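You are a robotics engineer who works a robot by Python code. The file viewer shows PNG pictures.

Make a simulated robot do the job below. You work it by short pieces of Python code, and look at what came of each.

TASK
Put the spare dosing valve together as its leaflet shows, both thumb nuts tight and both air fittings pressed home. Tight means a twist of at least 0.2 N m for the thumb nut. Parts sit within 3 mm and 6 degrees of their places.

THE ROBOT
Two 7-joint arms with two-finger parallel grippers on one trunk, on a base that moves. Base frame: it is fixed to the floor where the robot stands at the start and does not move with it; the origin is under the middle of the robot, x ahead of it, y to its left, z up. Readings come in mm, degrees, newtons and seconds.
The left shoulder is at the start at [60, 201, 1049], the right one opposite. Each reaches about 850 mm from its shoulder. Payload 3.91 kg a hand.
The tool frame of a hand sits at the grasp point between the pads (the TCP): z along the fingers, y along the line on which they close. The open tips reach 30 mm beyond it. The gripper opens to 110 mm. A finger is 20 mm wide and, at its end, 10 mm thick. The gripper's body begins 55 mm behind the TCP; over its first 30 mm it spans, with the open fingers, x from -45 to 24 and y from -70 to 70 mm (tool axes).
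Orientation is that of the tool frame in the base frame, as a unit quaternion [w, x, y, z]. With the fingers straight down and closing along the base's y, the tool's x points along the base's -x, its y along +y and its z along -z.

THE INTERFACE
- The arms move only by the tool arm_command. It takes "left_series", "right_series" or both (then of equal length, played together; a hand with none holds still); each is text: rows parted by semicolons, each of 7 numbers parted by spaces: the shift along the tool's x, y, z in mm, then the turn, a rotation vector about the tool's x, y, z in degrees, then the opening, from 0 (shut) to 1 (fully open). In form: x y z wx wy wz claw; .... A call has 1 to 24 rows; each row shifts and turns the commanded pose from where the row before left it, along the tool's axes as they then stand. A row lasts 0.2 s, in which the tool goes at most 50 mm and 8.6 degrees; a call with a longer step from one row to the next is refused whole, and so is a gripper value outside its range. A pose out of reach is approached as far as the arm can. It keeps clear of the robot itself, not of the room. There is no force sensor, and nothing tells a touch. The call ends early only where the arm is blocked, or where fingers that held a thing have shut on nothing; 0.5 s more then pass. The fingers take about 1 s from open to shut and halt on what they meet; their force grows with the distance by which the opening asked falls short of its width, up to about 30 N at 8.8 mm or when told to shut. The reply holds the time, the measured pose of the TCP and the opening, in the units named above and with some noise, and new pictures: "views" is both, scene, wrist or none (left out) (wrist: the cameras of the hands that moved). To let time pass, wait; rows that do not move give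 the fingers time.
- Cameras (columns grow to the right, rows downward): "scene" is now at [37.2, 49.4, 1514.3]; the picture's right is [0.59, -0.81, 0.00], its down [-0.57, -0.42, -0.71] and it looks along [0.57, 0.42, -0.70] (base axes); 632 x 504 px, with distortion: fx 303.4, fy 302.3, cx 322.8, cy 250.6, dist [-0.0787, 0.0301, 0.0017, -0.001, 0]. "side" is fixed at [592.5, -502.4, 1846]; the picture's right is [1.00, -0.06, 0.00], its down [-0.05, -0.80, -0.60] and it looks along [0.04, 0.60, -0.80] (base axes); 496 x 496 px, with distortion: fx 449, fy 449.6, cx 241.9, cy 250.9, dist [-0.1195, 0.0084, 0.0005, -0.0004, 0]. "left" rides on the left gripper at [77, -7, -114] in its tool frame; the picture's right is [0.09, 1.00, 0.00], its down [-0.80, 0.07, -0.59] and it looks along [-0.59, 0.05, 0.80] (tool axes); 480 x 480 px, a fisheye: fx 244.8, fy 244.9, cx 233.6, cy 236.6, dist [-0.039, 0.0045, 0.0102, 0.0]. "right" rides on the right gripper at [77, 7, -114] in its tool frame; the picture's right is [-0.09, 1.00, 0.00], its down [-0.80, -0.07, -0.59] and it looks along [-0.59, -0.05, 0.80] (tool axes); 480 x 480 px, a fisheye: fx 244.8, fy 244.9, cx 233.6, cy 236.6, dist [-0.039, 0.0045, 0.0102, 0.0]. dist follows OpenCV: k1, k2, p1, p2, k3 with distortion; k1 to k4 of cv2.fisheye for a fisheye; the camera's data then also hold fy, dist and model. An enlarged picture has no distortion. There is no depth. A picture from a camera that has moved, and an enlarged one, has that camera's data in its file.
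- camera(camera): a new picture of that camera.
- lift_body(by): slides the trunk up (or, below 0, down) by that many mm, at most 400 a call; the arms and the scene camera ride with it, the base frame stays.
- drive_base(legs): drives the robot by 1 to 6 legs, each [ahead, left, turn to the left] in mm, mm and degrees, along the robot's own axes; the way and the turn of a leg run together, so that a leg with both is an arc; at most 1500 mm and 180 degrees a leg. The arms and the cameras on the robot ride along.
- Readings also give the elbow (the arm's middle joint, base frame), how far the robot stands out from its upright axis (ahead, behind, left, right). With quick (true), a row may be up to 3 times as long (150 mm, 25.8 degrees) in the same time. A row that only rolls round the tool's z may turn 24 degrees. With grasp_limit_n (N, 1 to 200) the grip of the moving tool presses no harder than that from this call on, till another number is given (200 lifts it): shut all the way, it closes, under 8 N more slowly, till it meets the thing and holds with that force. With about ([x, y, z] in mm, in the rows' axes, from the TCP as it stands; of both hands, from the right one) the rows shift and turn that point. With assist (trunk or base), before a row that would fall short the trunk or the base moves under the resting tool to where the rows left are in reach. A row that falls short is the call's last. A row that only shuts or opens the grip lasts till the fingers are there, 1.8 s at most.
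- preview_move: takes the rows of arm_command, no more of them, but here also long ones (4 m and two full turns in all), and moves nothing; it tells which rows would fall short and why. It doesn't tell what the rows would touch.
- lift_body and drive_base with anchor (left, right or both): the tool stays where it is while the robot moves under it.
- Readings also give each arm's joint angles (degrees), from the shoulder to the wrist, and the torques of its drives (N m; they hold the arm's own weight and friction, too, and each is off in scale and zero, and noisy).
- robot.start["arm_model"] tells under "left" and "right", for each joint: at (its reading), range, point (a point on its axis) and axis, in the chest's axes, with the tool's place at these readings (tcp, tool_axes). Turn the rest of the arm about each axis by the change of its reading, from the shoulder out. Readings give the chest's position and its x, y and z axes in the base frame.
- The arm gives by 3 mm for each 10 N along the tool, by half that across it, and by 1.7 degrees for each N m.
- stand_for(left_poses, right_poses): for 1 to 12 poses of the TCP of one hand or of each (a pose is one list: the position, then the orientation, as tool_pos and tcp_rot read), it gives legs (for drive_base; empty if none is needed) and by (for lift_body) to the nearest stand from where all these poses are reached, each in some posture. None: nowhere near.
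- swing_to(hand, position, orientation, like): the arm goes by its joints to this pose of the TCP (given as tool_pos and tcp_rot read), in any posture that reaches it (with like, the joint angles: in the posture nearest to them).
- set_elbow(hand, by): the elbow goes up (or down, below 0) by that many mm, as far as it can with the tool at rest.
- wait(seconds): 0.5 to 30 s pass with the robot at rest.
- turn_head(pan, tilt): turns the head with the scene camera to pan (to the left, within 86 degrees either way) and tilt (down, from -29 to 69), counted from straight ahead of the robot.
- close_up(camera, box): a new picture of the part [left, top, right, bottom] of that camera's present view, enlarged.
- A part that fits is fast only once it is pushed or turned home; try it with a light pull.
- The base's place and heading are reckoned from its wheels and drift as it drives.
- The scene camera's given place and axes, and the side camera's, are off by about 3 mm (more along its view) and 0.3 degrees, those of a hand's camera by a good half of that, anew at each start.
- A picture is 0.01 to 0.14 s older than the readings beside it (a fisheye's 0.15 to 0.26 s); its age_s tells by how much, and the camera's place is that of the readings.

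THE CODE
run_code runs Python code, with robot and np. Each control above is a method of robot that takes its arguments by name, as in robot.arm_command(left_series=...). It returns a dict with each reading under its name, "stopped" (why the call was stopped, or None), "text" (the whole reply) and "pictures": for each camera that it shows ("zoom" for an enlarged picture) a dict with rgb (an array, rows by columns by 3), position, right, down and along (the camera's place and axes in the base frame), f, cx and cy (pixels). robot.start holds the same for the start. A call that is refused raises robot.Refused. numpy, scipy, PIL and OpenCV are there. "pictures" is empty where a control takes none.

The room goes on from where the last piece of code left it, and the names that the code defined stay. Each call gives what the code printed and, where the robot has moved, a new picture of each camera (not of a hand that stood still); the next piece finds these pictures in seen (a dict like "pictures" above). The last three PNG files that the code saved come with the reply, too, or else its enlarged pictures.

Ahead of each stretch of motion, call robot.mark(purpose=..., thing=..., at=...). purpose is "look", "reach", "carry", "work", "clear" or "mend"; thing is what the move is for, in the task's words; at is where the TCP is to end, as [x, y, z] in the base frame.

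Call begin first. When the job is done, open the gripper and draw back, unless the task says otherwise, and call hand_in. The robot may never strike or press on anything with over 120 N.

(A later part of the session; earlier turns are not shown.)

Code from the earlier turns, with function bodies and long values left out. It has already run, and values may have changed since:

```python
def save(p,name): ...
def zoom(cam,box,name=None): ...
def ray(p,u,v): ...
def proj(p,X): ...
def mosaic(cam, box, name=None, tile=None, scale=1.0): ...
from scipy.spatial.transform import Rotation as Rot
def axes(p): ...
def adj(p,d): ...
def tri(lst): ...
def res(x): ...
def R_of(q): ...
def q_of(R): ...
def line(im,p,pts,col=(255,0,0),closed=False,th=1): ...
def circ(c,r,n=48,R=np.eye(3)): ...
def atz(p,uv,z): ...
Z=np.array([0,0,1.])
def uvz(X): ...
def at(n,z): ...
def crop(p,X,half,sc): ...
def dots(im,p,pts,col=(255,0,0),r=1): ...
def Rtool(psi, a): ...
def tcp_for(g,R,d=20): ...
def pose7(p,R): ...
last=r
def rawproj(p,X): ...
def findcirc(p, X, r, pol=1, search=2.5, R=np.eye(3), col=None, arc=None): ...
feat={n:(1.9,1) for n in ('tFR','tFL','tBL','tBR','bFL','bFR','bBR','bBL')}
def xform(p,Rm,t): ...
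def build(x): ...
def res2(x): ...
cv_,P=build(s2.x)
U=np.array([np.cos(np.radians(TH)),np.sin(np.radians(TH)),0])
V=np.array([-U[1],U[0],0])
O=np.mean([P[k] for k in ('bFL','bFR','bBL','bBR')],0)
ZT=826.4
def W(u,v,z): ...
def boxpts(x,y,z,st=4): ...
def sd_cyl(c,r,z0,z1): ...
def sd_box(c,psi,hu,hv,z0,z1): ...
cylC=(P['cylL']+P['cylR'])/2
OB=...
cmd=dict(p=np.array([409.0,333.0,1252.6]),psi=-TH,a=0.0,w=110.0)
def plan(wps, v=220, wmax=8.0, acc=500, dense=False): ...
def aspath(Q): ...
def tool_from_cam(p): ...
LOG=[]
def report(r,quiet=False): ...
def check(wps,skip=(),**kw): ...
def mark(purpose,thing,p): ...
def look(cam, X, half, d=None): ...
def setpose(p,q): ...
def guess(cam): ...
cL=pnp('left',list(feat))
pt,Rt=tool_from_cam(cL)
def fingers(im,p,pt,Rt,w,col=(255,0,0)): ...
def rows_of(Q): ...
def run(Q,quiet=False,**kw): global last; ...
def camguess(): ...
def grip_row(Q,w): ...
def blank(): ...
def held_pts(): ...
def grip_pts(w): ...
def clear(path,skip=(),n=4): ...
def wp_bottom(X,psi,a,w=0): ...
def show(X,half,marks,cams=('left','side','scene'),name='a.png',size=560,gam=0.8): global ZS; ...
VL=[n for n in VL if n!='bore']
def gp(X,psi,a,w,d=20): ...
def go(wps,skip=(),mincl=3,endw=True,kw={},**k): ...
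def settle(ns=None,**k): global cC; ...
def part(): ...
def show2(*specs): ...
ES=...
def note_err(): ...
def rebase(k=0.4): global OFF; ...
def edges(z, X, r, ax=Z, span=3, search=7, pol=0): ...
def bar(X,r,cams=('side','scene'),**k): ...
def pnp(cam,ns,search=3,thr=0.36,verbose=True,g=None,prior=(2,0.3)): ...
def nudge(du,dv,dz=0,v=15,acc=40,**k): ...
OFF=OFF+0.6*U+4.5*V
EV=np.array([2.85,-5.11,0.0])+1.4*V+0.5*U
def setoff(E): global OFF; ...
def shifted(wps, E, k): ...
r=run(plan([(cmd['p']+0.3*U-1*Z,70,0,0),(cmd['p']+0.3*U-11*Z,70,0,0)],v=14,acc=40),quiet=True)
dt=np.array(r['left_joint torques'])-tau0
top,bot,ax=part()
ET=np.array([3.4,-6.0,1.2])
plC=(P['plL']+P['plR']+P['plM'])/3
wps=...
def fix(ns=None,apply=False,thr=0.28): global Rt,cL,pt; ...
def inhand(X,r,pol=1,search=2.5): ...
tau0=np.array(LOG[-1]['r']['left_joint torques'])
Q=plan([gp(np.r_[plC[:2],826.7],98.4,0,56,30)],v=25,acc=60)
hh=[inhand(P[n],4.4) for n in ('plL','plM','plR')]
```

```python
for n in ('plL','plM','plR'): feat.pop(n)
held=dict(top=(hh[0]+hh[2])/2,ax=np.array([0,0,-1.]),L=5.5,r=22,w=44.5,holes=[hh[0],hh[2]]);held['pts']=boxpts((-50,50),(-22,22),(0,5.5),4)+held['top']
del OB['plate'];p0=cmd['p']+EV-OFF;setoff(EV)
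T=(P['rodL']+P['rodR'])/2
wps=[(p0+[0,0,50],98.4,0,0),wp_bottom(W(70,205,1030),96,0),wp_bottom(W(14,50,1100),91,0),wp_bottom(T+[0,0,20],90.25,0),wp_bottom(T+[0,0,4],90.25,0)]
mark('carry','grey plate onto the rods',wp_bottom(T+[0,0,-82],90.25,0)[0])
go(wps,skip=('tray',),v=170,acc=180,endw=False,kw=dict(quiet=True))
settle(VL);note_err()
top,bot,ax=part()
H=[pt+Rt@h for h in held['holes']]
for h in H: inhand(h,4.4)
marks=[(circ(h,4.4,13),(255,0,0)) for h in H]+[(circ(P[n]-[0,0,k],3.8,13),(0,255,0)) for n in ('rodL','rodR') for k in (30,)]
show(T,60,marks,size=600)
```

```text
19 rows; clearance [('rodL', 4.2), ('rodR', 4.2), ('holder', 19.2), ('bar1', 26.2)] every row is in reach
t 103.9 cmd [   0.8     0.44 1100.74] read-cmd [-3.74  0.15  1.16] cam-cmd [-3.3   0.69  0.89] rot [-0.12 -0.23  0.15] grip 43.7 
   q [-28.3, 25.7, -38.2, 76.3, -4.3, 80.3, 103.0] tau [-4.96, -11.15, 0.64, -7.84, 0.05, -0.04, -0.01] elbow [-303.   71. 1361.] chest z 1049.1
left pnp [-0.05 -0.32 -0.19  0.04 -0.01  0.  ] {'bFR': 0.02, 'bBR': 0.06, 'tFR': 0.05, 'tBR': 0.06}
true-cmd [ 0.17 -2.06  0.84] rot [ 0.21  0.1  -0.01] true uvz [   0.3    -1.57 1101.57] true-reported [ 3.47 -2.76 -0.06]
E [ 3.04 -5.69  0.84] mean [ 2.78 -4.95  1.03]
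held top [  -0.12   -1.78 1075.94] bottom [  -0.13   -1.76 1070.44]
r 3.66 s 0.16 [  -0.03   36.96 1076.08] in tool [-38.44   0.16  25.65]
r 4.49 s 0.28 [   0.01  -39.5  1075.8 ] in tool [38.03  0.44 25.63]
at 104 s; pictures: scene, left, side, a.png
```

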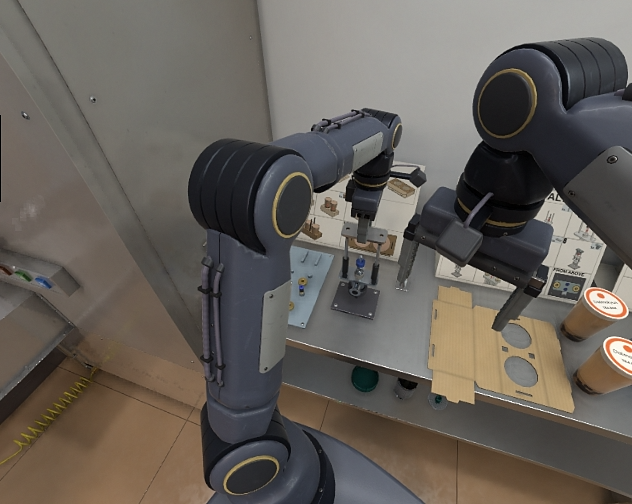

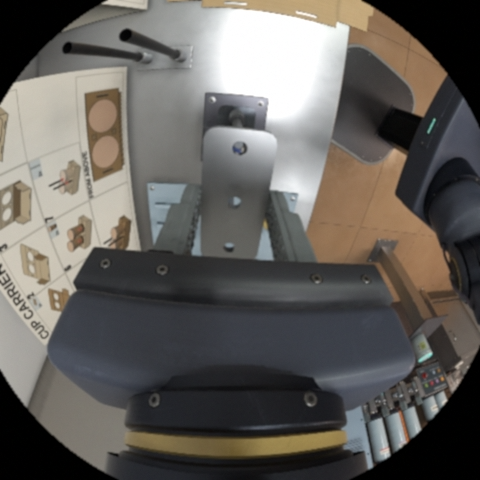

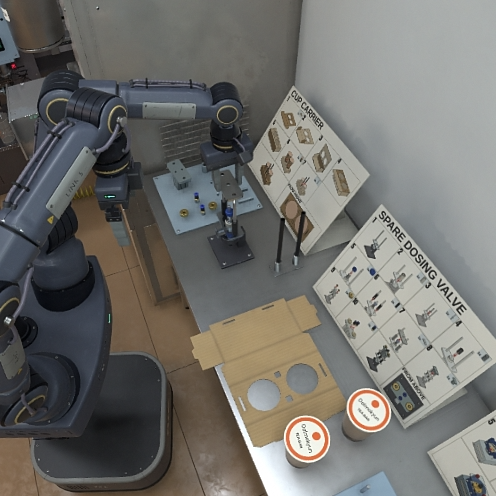

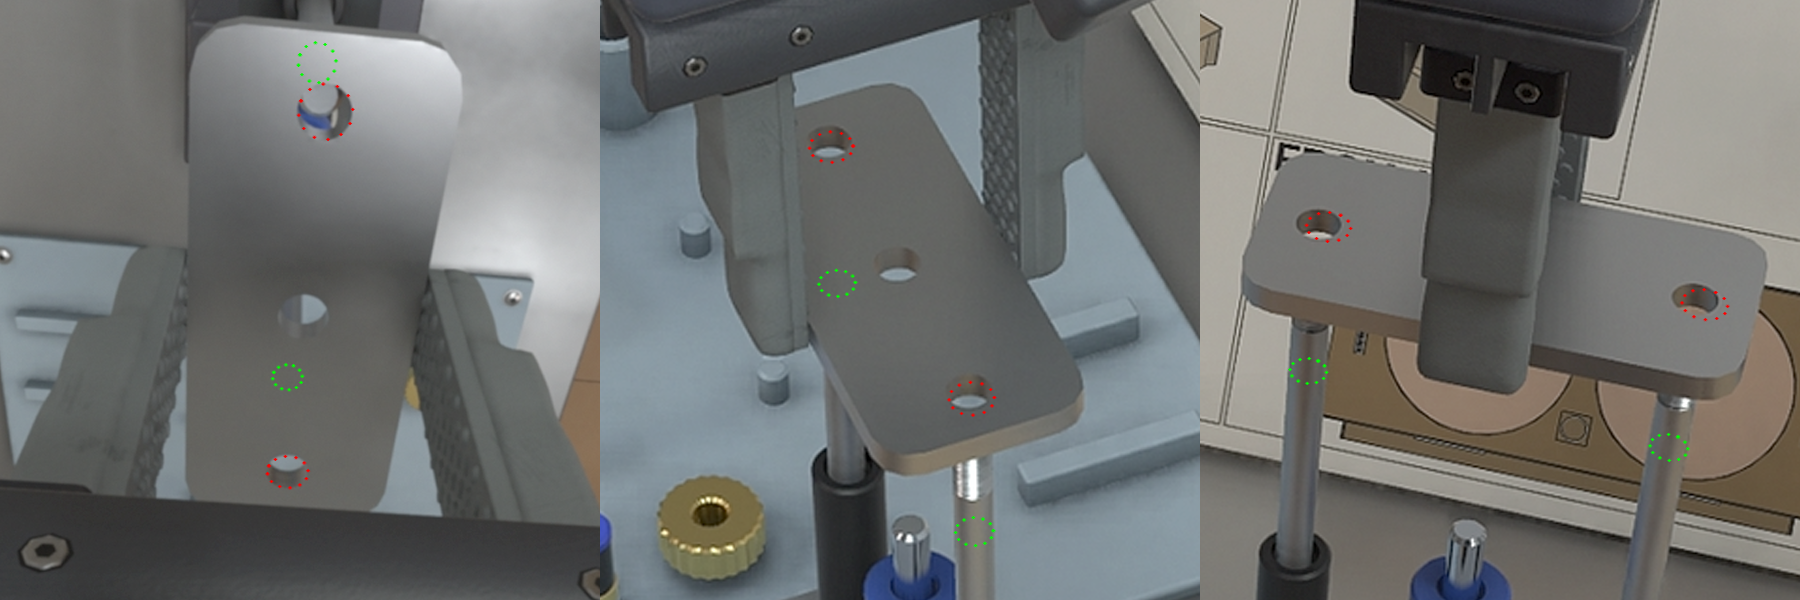

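```python
def hole3(X,r,pol=0,search=1.0,cams=('side','scene')):
    L=[]
    for c in cams:
        o=findcirc(ZS[c],X,r,pol,search=search);L.append((ZS[c],o[0]))
    return tri(L)
HL=tri([(ZS['side_c'],(229,142)),(ZS['scene_c'],(118,223))]);HR=tri([(ZS['side_c'],(369,392)),(ZS['scene_c'],(495,298))])
print(uvz(HL[0]),HL[1],uvz(HR[0]),HR[1])
HL=hole3(HL[0],4.4,search=0.5);HR=hole3(HR[0],4.4,search=0.5);print(uvz(HL[0]),HL[1],uvz(HR[0]),HR[1])
for n in ('rodL','rodR'):
    for zz in (1030,1010,995):
        Xr,rs=bar(at(n,zz),3.8,search=1.2);print(n,uvz(Xr),rs)
marks=[(circ(h[0],4.4,17),(255,0,0)) for h in (HL,HR)]+[(circ(P['rodR'],2.85,13),(0,255,0))]
show2((HR[0],10,marks,('left','side','scene')),(HL[0],10,marks,('side',)))
```

```text
[   0.33   38.11 1075.69] [np.float64(0.26958230212418216), np.float64(0.26958230212407236)] [   0.26  -37.78 1076.1 ] [np.float64(0.36083445023010813), np.float64(0.36083445023014116)]
[   0.25   38.16 1075.84] [np.float64(0.14052008347038872), np.float64(0.1405200834703267)] [   0.03  -37.73 1076.34] [np.float64(0.23264417057809694), np.float64(0.2326441705781028)]
rodL [   0.65   38.17 1030.  ] [3.88, 4.05]
rodL [   0.05   38.13 1010.  ] [3.68, 3.98]
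rodL [  0.43  38.15 995.  ] [4.03, 3.83]
rodR [   0.37  -37.68 1030.  ] [4.03, 3.93]
rodR [   0.31  -37.63 1010.  ] [4.0, 4.03]
rodR [  0.45 -37.48 995.  ] [3.98, 3.73]
at 104 s; pictures: a.png
```

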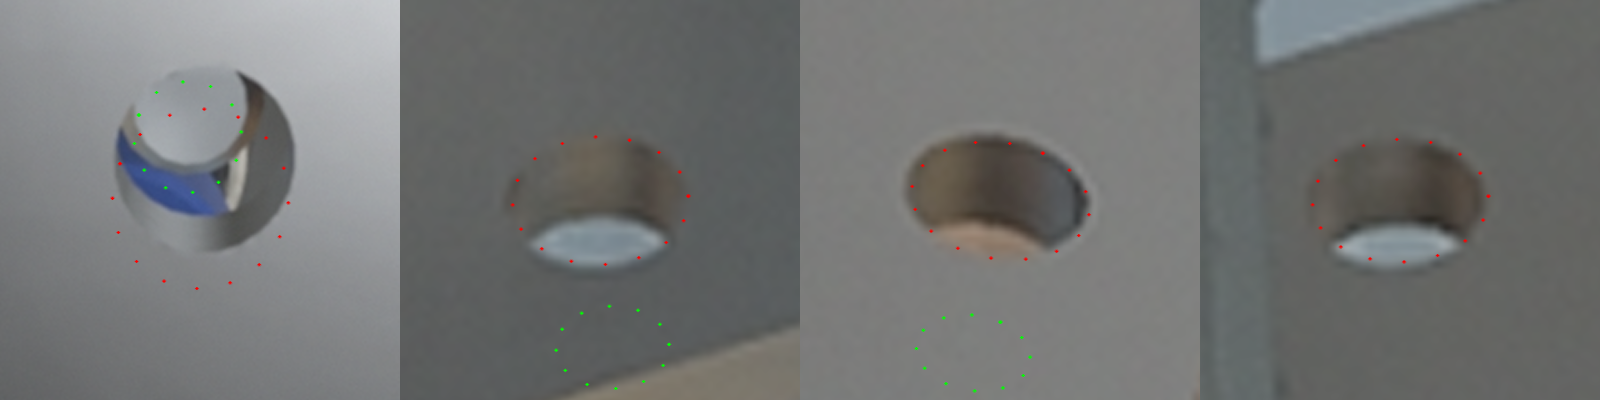

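```python
P['rodL']=W(0.38,38.15,1065.6);P['rodR']=W(0.42,-37.7,1065.6)
tau0=np.array(LOG[-1]['r']['left_joint torques'])
r=run(plan([(cmd['p']+0.15*U-10*Z,90.25,0,0)],v=12,acc=40),quiet=True)
dt=np.array(r['left_joint torques'])-tau0;print(dt)
cC=pnp('scene',['bFL','bFR','bBL','bBR','tFR','tBR'],verbose=False)
marks=[(circ(h[0]-10*Z,4.6,13),(255,0,0)) for h in (HL,HR)]
show(T,55,marks,cams=('side','scene'),size=560)
```

```text
[ 0.1   0.41  0.06  0.35  0.13 -0.17 -0.02]
at 105 s; pictures: scene, left, side, a.png
```

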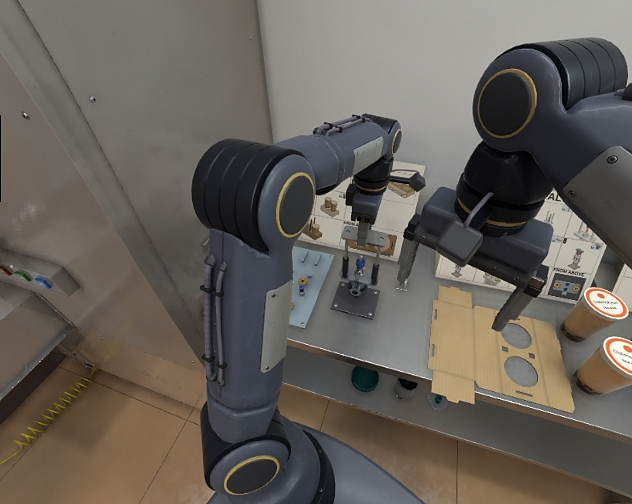

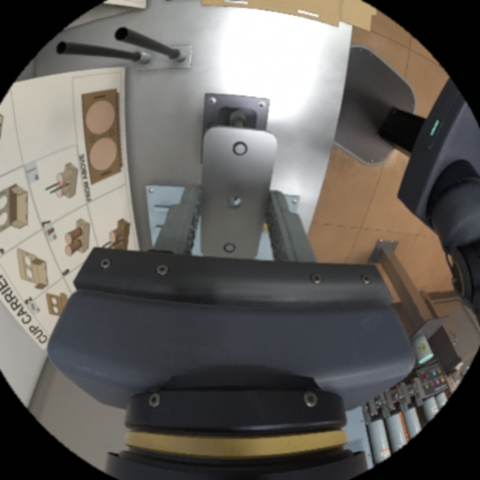

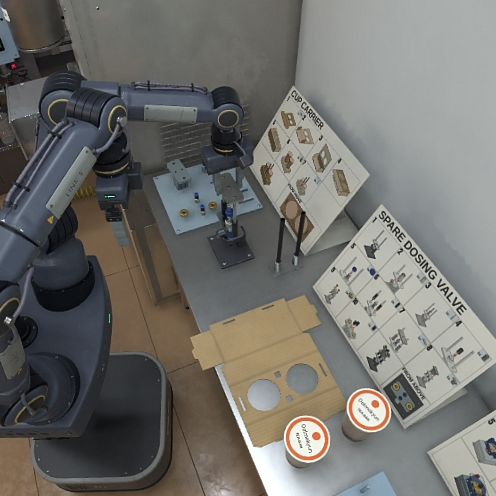

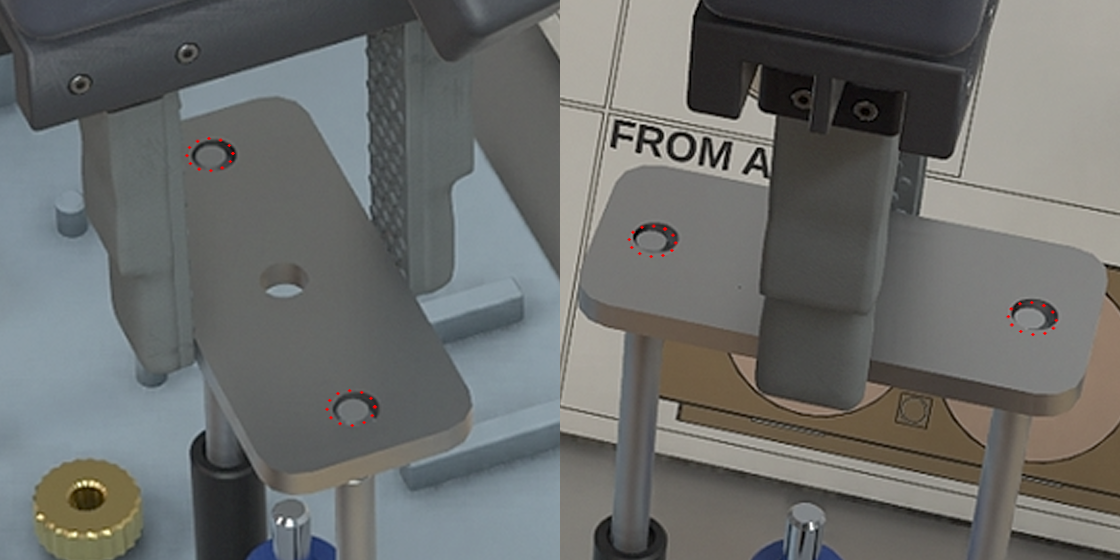

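```python
r=run(plan([(cmd['p']-0.3*U-6*Z,90.25,0,0),(cmd['p']-0.5*U-79.5*Z,90.25,0,0)],v=35,acc=40),quiet=True)
report(robot.wait(seconds=0.5))
cC=pnp('scene',['bFL','bFR','bBL','bBR','tFR','tBR'],verbose=False)
marks=[(circ(at(n,987),4.6,13),(255,0,0)) for n in ('rodL','rodR')]
show(W(0,0,985),55,marks,cams=('side','scene'),size=560)
```

```text
t 109.4 cmd [   0.45    0.44 1011.24] read-cmd [-2.61 -0.84 -0.04] cam-cmd [-2.51 -0.91 -0.31] rot [-0.08 -0.14  0.12] grip 43.7 
   q [-24.4, 30.3, -37.3, 86.6, -2.2, 65.3, 101.5] tau [-5.81, -11.09, 1.32, -7.28, 0.56, -0.29, -0.01] elbow [-283.   57. 1348.] chest z 1049.1
at 109 s; pictures: scene, left, side, a.png
```

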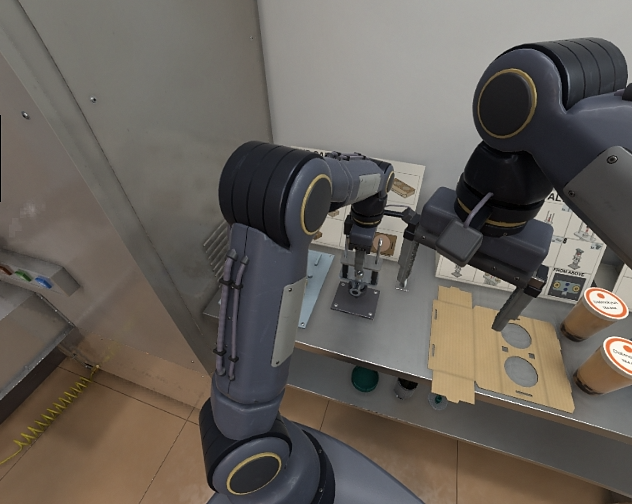

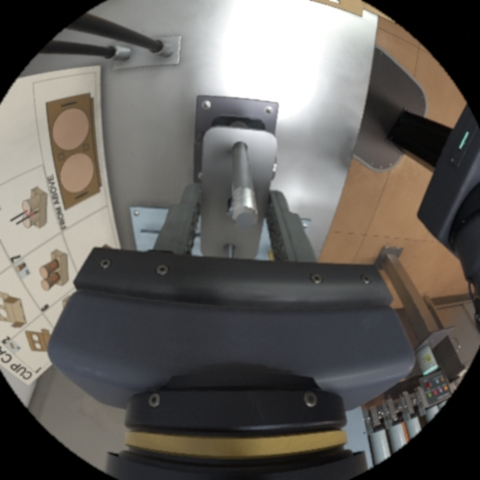

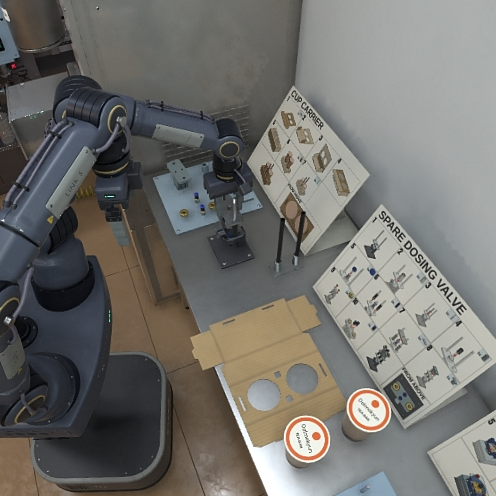

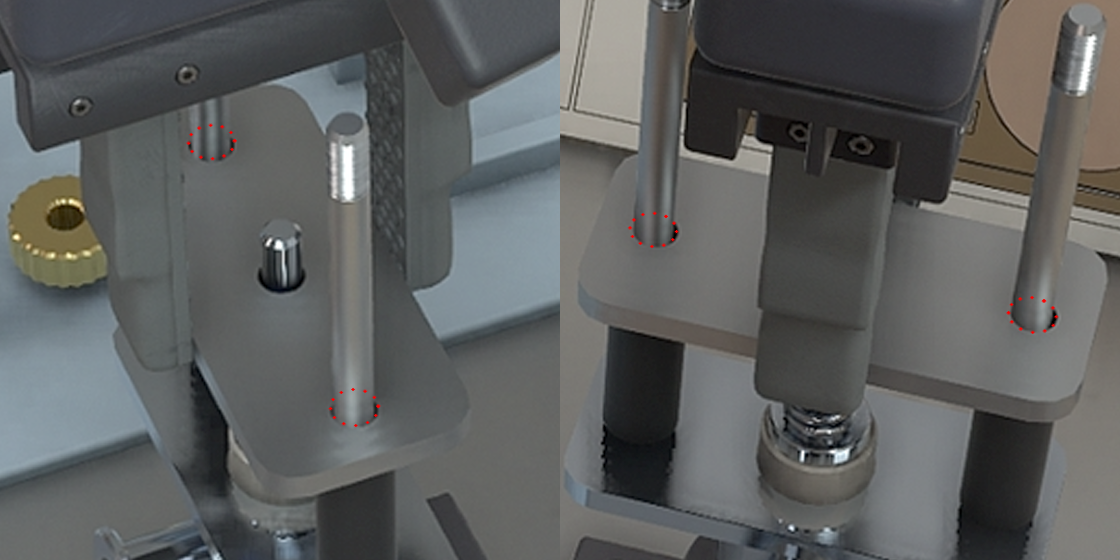

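```python
mark('clear','grey plate',cmd['p']+[0,0,90])
run(grip_row([],60),quiet=True);held={}
OB['plate_in']=sd_box(O,0,22.5,51,979,986);OB['cyl']=sd_box(cylC,7.3,22.5,51,879,889)
ET=np.array([3.3,-5.6,1.2]);setoff(ET)
mark('reach','air cylinder',gp(np.r_[cylC[:2],874],97.3,0,62,30)[0])
wps=shifted([gp(W(0,0,1025),90.25,0,60,30),gp(W(-2,40,1074),91,0,60,30),gp(W(-42,225,1030),96,0,60,30),gp(np.r_[cylC[:2],940],97.3,0,60,30),gp(np.r_[cylC[:2],897],97.3,0,60,30)],EV,1)
go(wps,v=200,acc=320,endw=False,kw=dict(quiet=True))
settle();note_err()
show2((W(0,0,975),50,[(circ(at(n,985.7),4.6,13),(0,255,0)) for n in ('rodL','rodR')],('scene','side')),(cylC,60,[(circ(P[n],4.4,13),(255,0,0)) for n in ('cylL','cylR')],('left',)))
hh=[inhand(P[n],feat[n][0]) for n in ('cylL','cylR','cylF','cylB')]
```

```text
15 rows; clearance [('plate_in', 7.2), ('rodR', 8.8), ('rodL', 9.4), ('cyl', 11.0)] every row is in reach
t 115.4 cmd [-53.78 293.53 927.  ] read-cmd [-3.31  3.23 -3.4 ] cam-cmd [-3.52  4.55 -3.19] rot [ 0.11 -0.31  0.21] grip 59.6 
   q [12.2, 26.2, -44.2, 92.8, 7.2, 51.6, 61.9] tau [-3.75, -12.55, -0.39, -5.48, 0.06, -0.05, -0.01] elbow [-259.  151. 1324.] chest z 1049.2
left pnp [-0.09  0.1   0.05 -0.03 -0.03  0.01] {'tBL': 0.04, 'cylL': 0.03, 'cylR': 0.08, 'cylF': 0.04, 'cylB': 0.03, 'fit1': 0.11}
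true-cmd [ 0.47  0.63 -1.02] rot [ 0.04 -0.13  0.15] true uvz [-53.14 293.98 925.98] true-reported [ 3.99 -3.91  2.17]
E [ 3.77 -4.97  0.18] mean [ 2.81 -4.94  1.04]
r 4.47 s 0.36 [-58.61 331.07 888.66] in tool [-37.5    0.7   37.31]
r 4.49 s 0.34 [-49.07 256.   888.68] in tool [38.18  0.98 37.32]
r 3.28 s 0.45 [-64.64 292.13 888.66] in tool [ 0.32 11.73 37.3 ]
r 3.27 s 0.45 [-42.92 294.88 888.67] in tool [  0.42 -10.16  37.34]
at 115 s; pictures: scene, left, side, a.png
```

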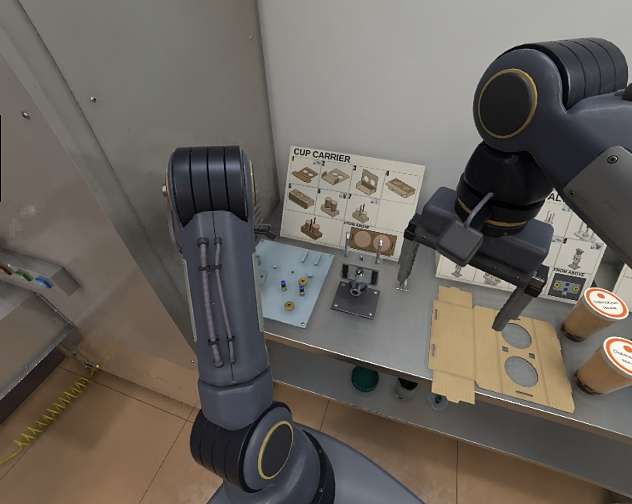

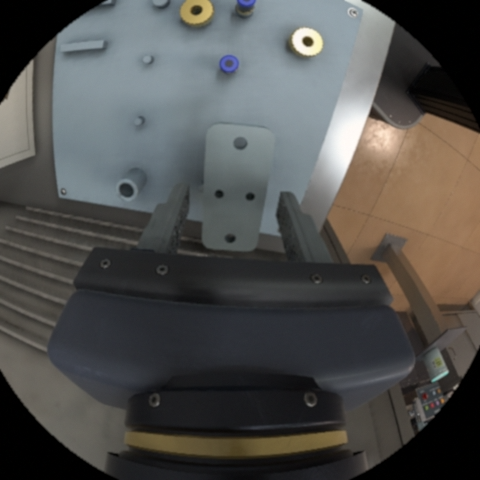

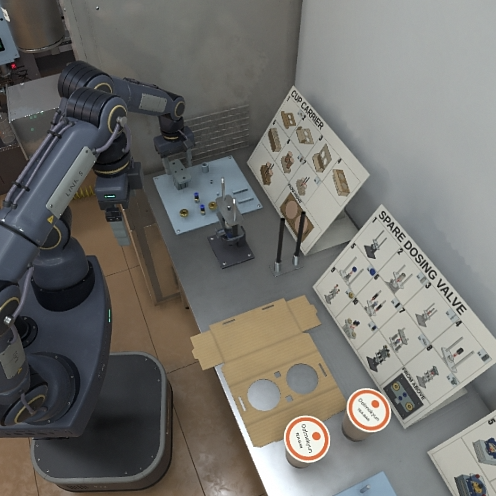

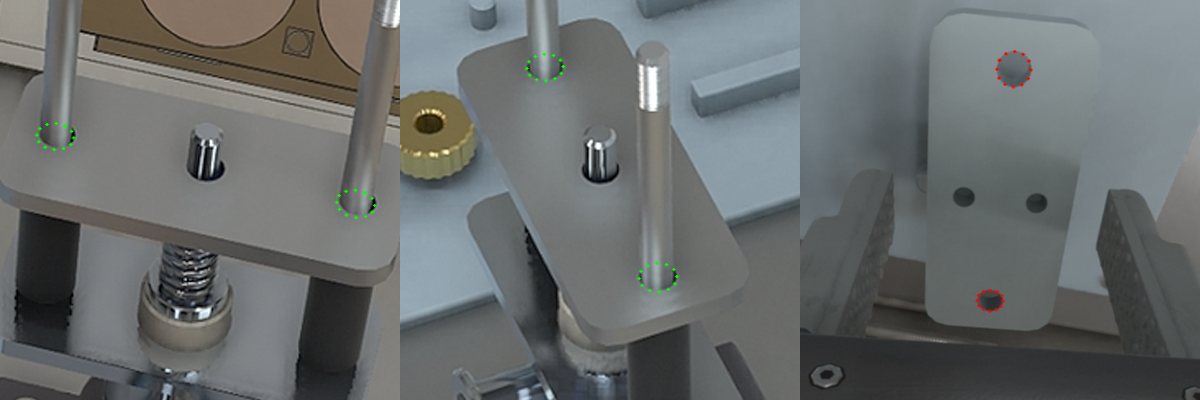

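```python
setoff(0.6*ET+0.4*np.array(ES[-1]))
Q=plan([gp(np.r_[cylC[:2],875],97.3,0,55,30)],v=45,acc=120)
run(grip_row(Q,0),grasp_limit_n=30)
cn=('cylL','cylR','cylF','cylB');rr={n:feat.pop(n)[0] for n in cn}
fix();note_err()
hh=[inhand(P[n],rr[n]) for n in cn]
assert 42<last['left_grip_width']<46
held=dict(top=(hh[0]+hh[1])/2,ax=np.array([0,0,-1.]),L=9.4,r=22,w=44.5,holes=hh)
held['pts']=np.vstack([boxpts((-50,50),(-22,22),(0,9.4),4),boxpts((-19,19),(-19,19),(9,62.3),4)])+held['top']
del OB['cyl'],OB['cylb'];EV=EV+0.3*U-0.4*V+0.6*Z;p0=cmd['p']+EV-OFF;setoff(EV)
T=(P['rodL']+P['rodR'])/2
wps=[(p0+[0,0,50],97.3,0,0),wp_bottom(W(-62,180,1050),94,0),wp_bottom(W(-58,25,1105),90.5,0),wp_bottom(T+[0,0,22]-3*U,90.3,0),wp_bottom(T+[0,0,4],90.3,0)]
mark('carry','air cylinder onto the rods',wp_bottom(T+[0,0,-27],90.3,0)[0])
go(wps,skip=('tray',),v=160,acc=170,endw=False,kw=dict(quiet=True))
settle(VL)
H=[pt+Rt@h+1.5*V for h in held['holes']]
show(T,60,[(circ(h,4.4,13),(255,0,0)) for h in H[:2]],size=520)
HL=hole3(H[0],4.45,1,search=2.5);HR=hole3(H[1],4.45,1,search=2.5);print(uvz(HL[0]),HL[1],uvz(HR[0]),HR[1])
```

```text
t 117.9 cmd [-53.78 293.53 905.  ] read-cmd [-1.51  1.53 -1.3 ] cam-cmd [-2.94  1.21 -3.99] rot [-0.07 -0.16  0.31] grip 43.6 
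   q [14.1, 28.6, -42.9, 93.5, 8.8, 48.9, 60.8] tau [-4.02, -13.06, -0.73, -5.4, 0.02, -0.1, 0.02] elbow [-247.  155. 1315.] chest z 1049.2
left pnp [-0.03 -0.   -0.   -0.   -0.   -0.02] {'tBL': 0.0, 'fit1': 0.0}
true-cmd [ 1.26 -0.92 -0.26] rot [-0.03 -0.01  0.12] true uvz [-52.88 292.25 904.74] true-reported [ 4.2  -2.13  3.73]
E [ 4.75 -6.27  0.53] mean [ 3.06 -5.05  0.98]
r 4.43 s 0.20 [-58.1  330.53 888.66] in tool [-38.64   0.23  16.05]
r 4.50 s 0.33 [-48.55 255.55 888.68] in tool [36.95  0.44 16.08]
r 3.29 s 0.43 [-64.21 291.73 888.66] in tool [-0.95 11.3  16.08]
r 3.29 s 0.42 [-42.51 294.48 888.67] in tool [ -0.88 -10.57  16.07]
20 rows; clearance [('rodL', 4.2), ('rodR', 4.2), ('needle_in', 17.4), ('wall', 18.0)] every row is in reach
t 122.7 cmd [   0.74   -0.62 1095.07] read-cmd [-2.33 -0.43 -0.17] cam-cmd [-2.93 -0.37 -1.93] rot [-0.07  0.05  0.41] grip 43.6 
   q [-26.6, 25.8, -35.7, 76.8, -5.3, 79.5, 104.3] tau [-5.0, -11.65, 0.69, -7.91, 0.03, -0.05, -0.01] elbow [-304.   75. 1358.] chest z 1049.1
left pnp [ 0.47 -0.28 -0.18  0.04  0.07  0.01] {'bFR': 0.02, 'bBR': 0.07, 'tFR': 0.07, 'tBR': 0.07}
true-cmd [ 0.92 -2.08 -0.92] rot [0.26 0.25 0.36] true uvz [   0.94   -2.89 1094.15] true-reported [ 3.85 -1.71  1.01]
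[   0.45   37.44 1078.61] [np.float64(0.12921578059581068), np.float64(0.1292157805958588)] [   1.11  -38.28 1078.47] [np.float64(0.1660899845497094), np.float64(0.16608998454963708)]
at 123 s; pictures: scene, left, side, a.png
```

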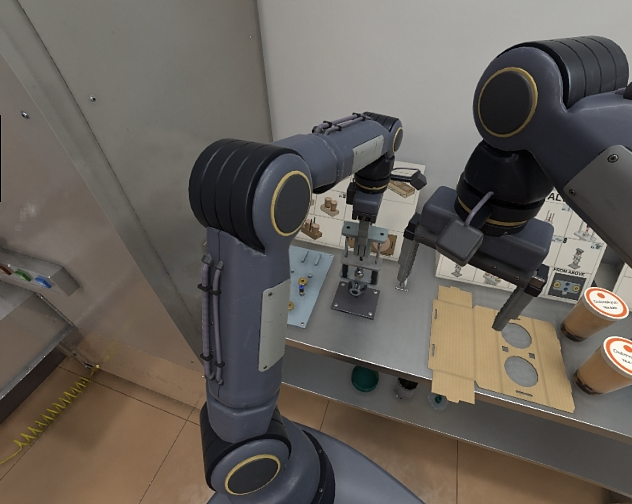

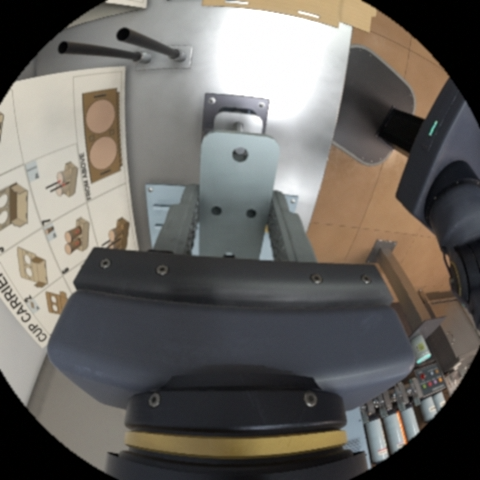

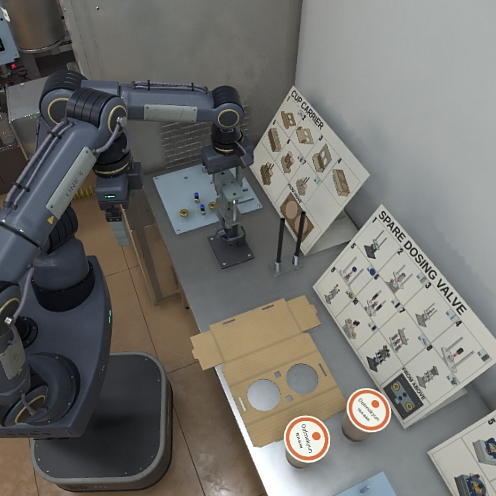

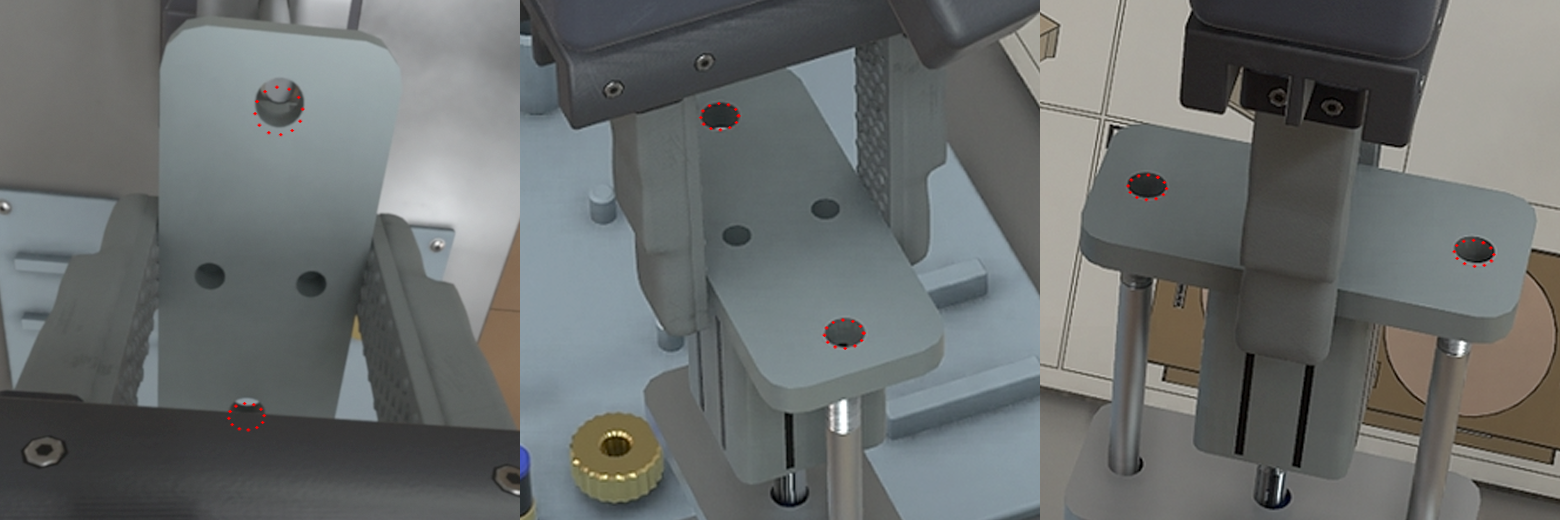

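```python
tau0=np.array(LOG[-1]['r']['left_joint torques'])
d=-0.3*U+0.5*V
r=run(plan([(cmd['p']+d-0.7*Z,90.0,0,0),(cmd['p']+d-9*Z,90.0,0,0)],v=12,acc=40),quiet=True)
dt=np.array(r['left_joint torques'])-tau0;print(dt)
if abs(dt[1])<2.2 and abs(dt[4])<0.9 and abs(dt[5])<0.9:
    run(plan([(cmd['p']-22*Z,90,0,0)],v=20,acc=40),quiet=True)
settle(VL)
H=[pt+Rt@h+1.5*V for h in held['holes']]
show(W(0,0,1025),60,[(circ(at(n,1048),4.4,13),(255,0,0)) for n in ('rodL','rodR')],cams=('side','scene'),size=520)
print([uvz(h) for h in H])
```

```text
[-0.33 -0.36 -0.12  0.36 -0.04 -0.07  0.01]
t 127.3 cmd [   0.44   -0.12 1064.07] read-cmd [-2.78  0.29  0.73] cam-cmd [-1.78  1.47  1.14] rot [-0.06 -0.02  0.18] grip 43.6 
   q [-25.3, 26.8, -35.5, 80.7, -4.9, 74.5, 103.4] tau [-4.39, -9.6, 0.63, -6.37, 0.12, -0.12, -0.03] elbow [-297.   70. 1354.] chest z 1049.1
left pnp [ 0.59 -0.54 -0.26  0.09  0.1   0.01] {'bFR': 0.02, 'bBR': 0.08, 'tFR': 0.04, 'tBR': 0.05}
true-cmd [ 0.4  -1.44  1.23] rot [0.15 0.31 0.18] true uvz [   0.36   -1.61 1065.3 ] true-reported [ 2.18 -2.91  0.09]
[array([  -0.07,   38.6 , 1049.41]), array([  -0.04,  -36.99, 1049.06]), array([ -11.02,    0.88, 1049.27]), array([  10.86,    0.87, 1049.19])]
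at 127 s; pictures: scene, left, side, a.png
```

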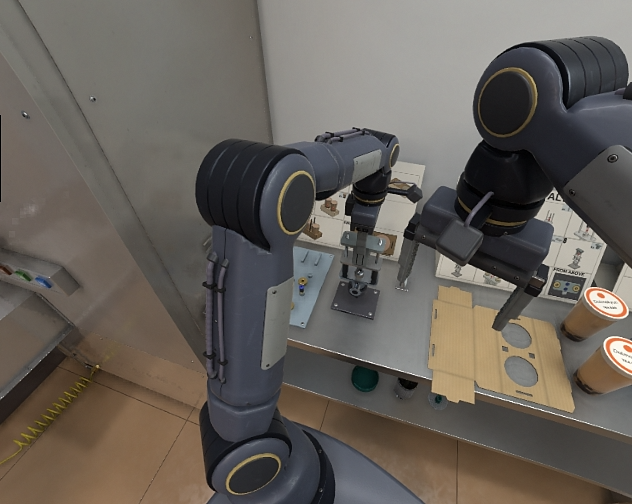

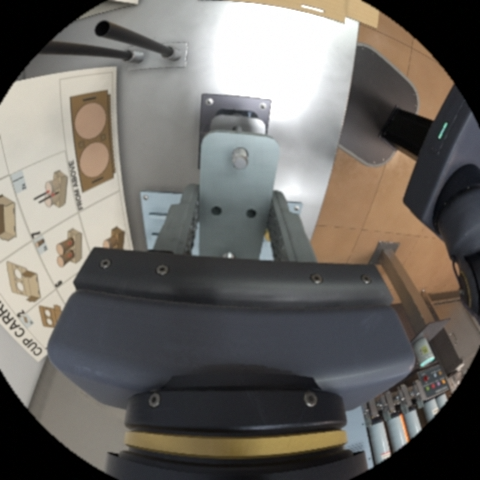

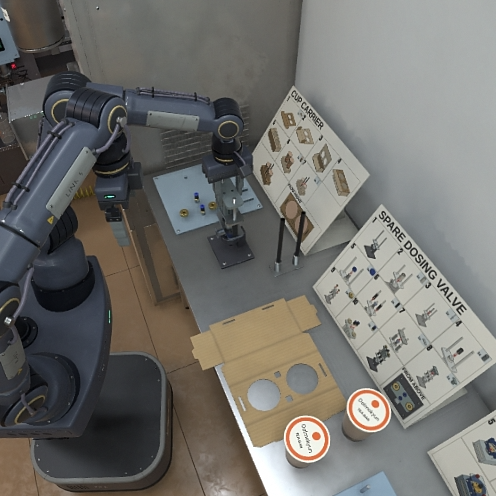

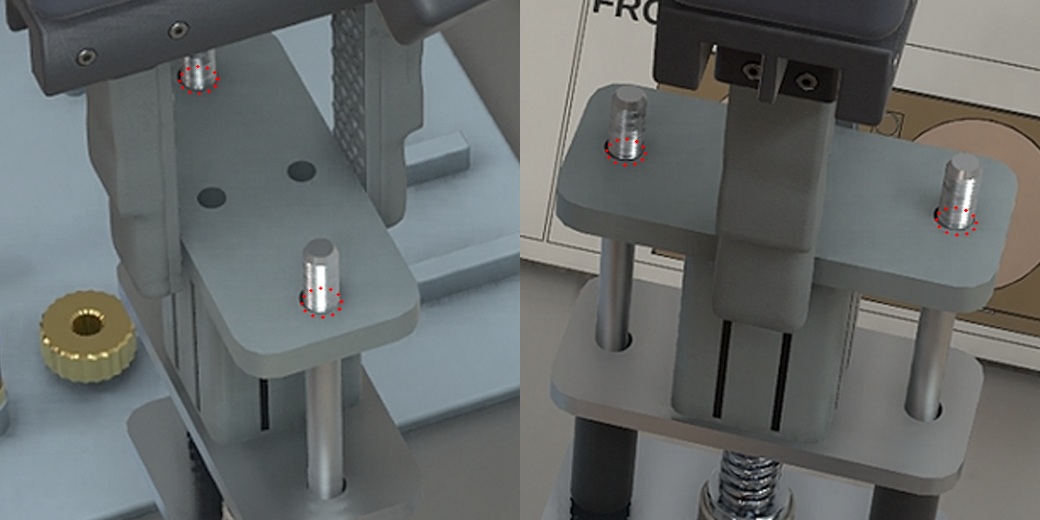

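```python
mark('clear','air cylinder',cmd['p']+[0,0,50])
run(grip_row([],58),quiet=True);held={}
OB['cyl_in']=sd_box(O,0,22.5,51,986,1049.3)
ET=np.array([3.3,-5.5,1.0]);setoff(ET)
for psi in (150,160,170): print(psi,clear([(gp(at('nut2',831.5),psi,0,38,30)[0],Rtool(psi,0),38)],('nut2','tray')))
mark('reach','first thumb nut',gp(at('nut2',831.5),160,0,38,30)[0])
wps=shifted([gp(W(0,0,1066),90,0,58,30),gp(W(2,50,1088),100,0,54,30),gp(W(5,145,1020),135,0,44,30),gp(at('nut2',910),160,0,39,30),gp(at('nut2',849),160,0,39,30)],EV,1)
go(wps,v=180,acc=300,endw=False,kw=dict(quiet=True))
settle();note_err()
h=inhand(P['nut2']-[0,0,0.9],4.4)
show2((W(0,0,1025),60,[(circ(at(n,1049),4.5,13),(0,255,0)) for n in ('rodL','rodR')],('scene','side')))
PF=hole3(W(-10.8,0.5,1049),3.25,1,search=2.5);PB=hole3(W(11,0.5,1049),3.25,1,search=2.5);print('ports',uvz(PF[0]),PF[1],uvz(PB[0]),PB[1])
show2((W(0,0,1010),70,[],('scene','side')),(P['nut2'],25,[(circ(P['nut2'],13,25),(255,0,0)),(circ(P['nut2']-[0,0,0.9],4.4,13),(255,0,0))],('left',)))
```

```text
150 [('fit2', 7.7), ('pin', 20.8), ('fit1', 35.1), ('cyl_in', 42.4)]
160 [('fit2', 11.9), ('pin', 24.6), ('fit1', 30.7), ('flange', 42.3)]
170 [('fit2', 15.4), ('pin', 23.3), ('fit1', 24.9), ('cyl_in', 42.6)]
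16 rows; clearance [('cyl_in', 6.4), ('nut2', 9.1), ('fit2', 12.4), ('tray', 22.6)] every row is in reach
t 132.4 cmd [  5.51 159.75 879.  ] read-cmd [-1.22  1.11 -1.4 ] cam-cmd [-2.85  1.87 -2.65] rot [ 0.22 -0.25  0.02] grip 38.9 
   q [-3.6, 39.7, -45.6, 92.3, 14.1, 46.6, 138.2] tau [-5.2, -14.43, -0.99, -5.11, 0.01, -0.04, 0.0] elbow [-213.   77. 1296.] chest z 1049.1
left pnp [-0.53  0.1   0.09 -0.01 -0.15  0.07] {'bFL': 0.05, 'bBL': 0.04, 'fit2': 0.03}
true-cmd [-0.65  0.33  0.64] rot [ 0.03 -0.42 -0.01] true uvz [  5.   160.27 879.64] true-reported [ 2.19 -1.55  3.29]
E [ 2.65 -5.17  1.64] mean [ 3.24 -4.97  0.87]
r 4.95 s 0.55 [  5.05 159.94 840.89] in tool [-0.12  0.32 38.75]
ports [ -10.95    0.64 1049.51] [np.float64(0.18508536193131908), np.float64(0.18508536193136765)] [  10.94    0.63 1049.35] [np.float64(0.18818946510222506), np.float64(0.18818946510217793)]
at 132 s; pictures: scene, left, side, a.png
```

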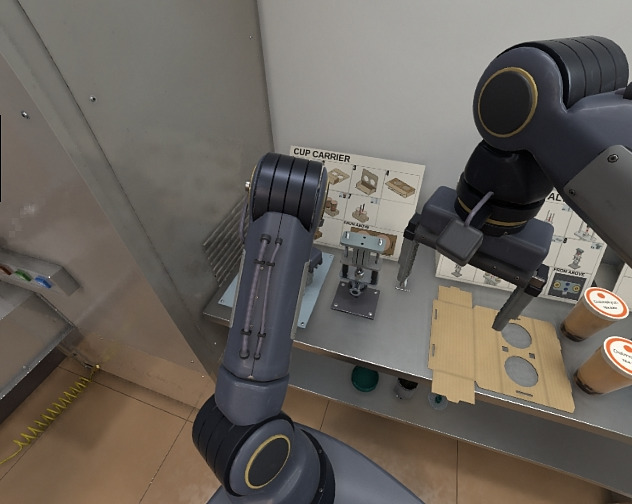

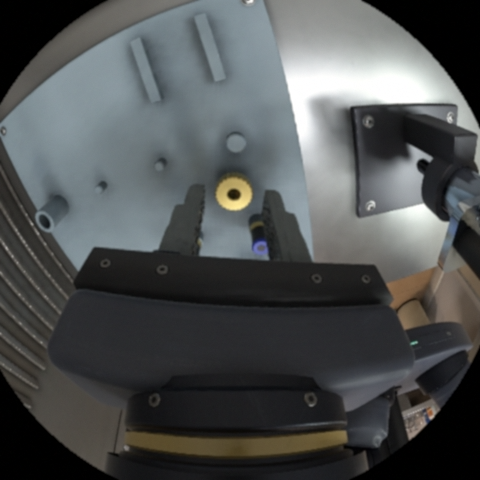

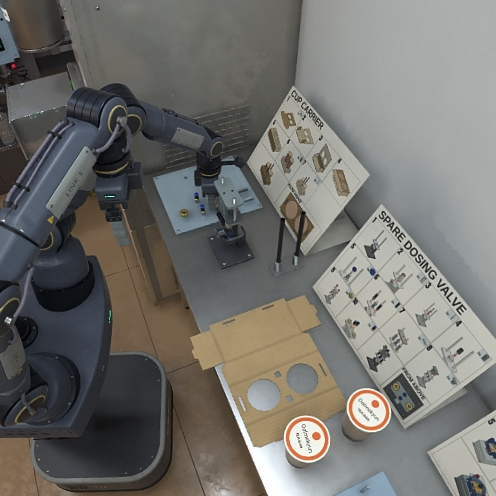

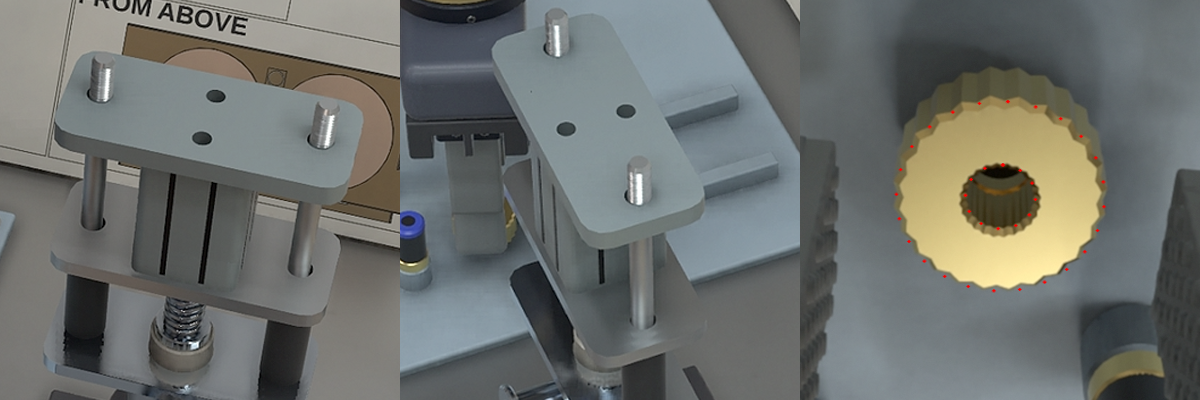

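```python
P['portF']=PF[0];P['portB']=PB[0];P['portF'][2]=P['portB'][2]=1049.43
Q=plan([gp(at('nut2',831.6),160,0,36,30)],v=40,acc=100)
run(grip_row(Q,0),grasp_limit_n=25)
fix();note_err()
h=inhand(P['nut2'],4.9)
assert 24<last['left_grip_width']<28
feat['portF']=(3.25,1);feat['portB']=(3.25,1);VP=['bFL','bFR','bBL','bBR','tFR','tBR','tBL','tFL','portF','portB']
held=dict(top=h,ax=np.array([0,0,-1.]),L=16,r=13.5)
del OB['nut2'];EV=EV+0.2*U-0.4*V;p0=cmd['p']+EV-OFF;setoff(EV)
T=P['rodR']
wps=[(p0+[0,0,55],160,0,0),wp_bottom(W(4,140,1030),156,0),wp_bottom(W(1,40,1102),150,0),wp_bottom(T+[0,0,20],147,0),wp_bottom(T+[0,0,3.5],147,0)]
mark('carry','first thumb nut onto the right rod',wp_bottom(T+[0,0,-3],147,0)[0])
go(wps,skip=('tray',),v=170,acc=180,endw=False,kw=dict(quiet=True))
settle(VP);top,bot,ax=part()
show(T+[0,0,6],25,[(circ(top,13,25),(255,0,0)),(circ(top,4.9,13),(255,0,0)),(circ(at('rodR',1049.4),4.5,13),(0,255,0))],size=440)
```

```text
t 134.7 cmd [  5.51 159.75 861.6 ] read-cmd [-2.42  0.91 -0.8 ] cam-cmd [-2.    2.58 -2.62] rot [-0.07 -0.02  0.03] grip 25.5 
   q [-1.9, 41.7, -44.4, 92.2, 15.3, 44.9, 137.4] tau [-4.7, -13.98, -0.88, -5.33, 0.09, -0.04, -0.06] elbow [-200.   76. 1288.] chest z 1049.1
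left pnp [ 0.05  0.05  0.09 -0.    0.01  0.01] {'bFL': 0.0, 'bBL': 0.0}
true-cmd [ 0.29 -0.13  1.28] rot [-0.03  0.   -0.02] true uvz [  5.75 159.52 862.88] true-reported [ 2.29 -2.71  3.9 ]
E [ 3.59 -5.63  2.28] mean [ 3.31 -5.02  0.93]
r 4.95 s 0.64 [  5.38 159.23 841.79] in tool [-0.24  0.39 21.09]
18 rows; clearance [('rodR', 10.3), ('fit2', 12.2), ('pin', 16.1), ('cyl_in', 19.8)] every row is in reach
t 139.2 cmd [   0.84  -37.51 1106.19] read-cmd [-2.39  1.16 -0.29] cam-cmd [-3.38  1.29 -1.15] rot [-0.03 -0.34  0.37] grip 25.5 
   q [-37.1, 31.3, -48.6, 73.8, 3.1, 81.4, 159.2] tau [-4.93, -10.64, -0.24, -7.32, 0.02, -0.04, -0.02] elbow [-309.   31. 1356.] chest z 1049.1
left pnp [-0.09 -0.03 -0.22  0.01 -0.   -0.01] {'bFR': 0.25, 'bBL': 0.12, 'bBR': 0.16, 'tBR': 0.27, 'tBL': 0.11, 'portB': 0.12}
true-cmd [-0.53  0.47  0.09] rot [-0.17 -0.13  0.29] true uvz [   0.48  -36.89 1106.27] true-reported [ 2.85 -0.82  1.24]
held top [   0.1   -37.16 1085.19] bottom [   0.12  -37.21 1069.19]
at 139 s; pictures: scene, left, side, a.png
```

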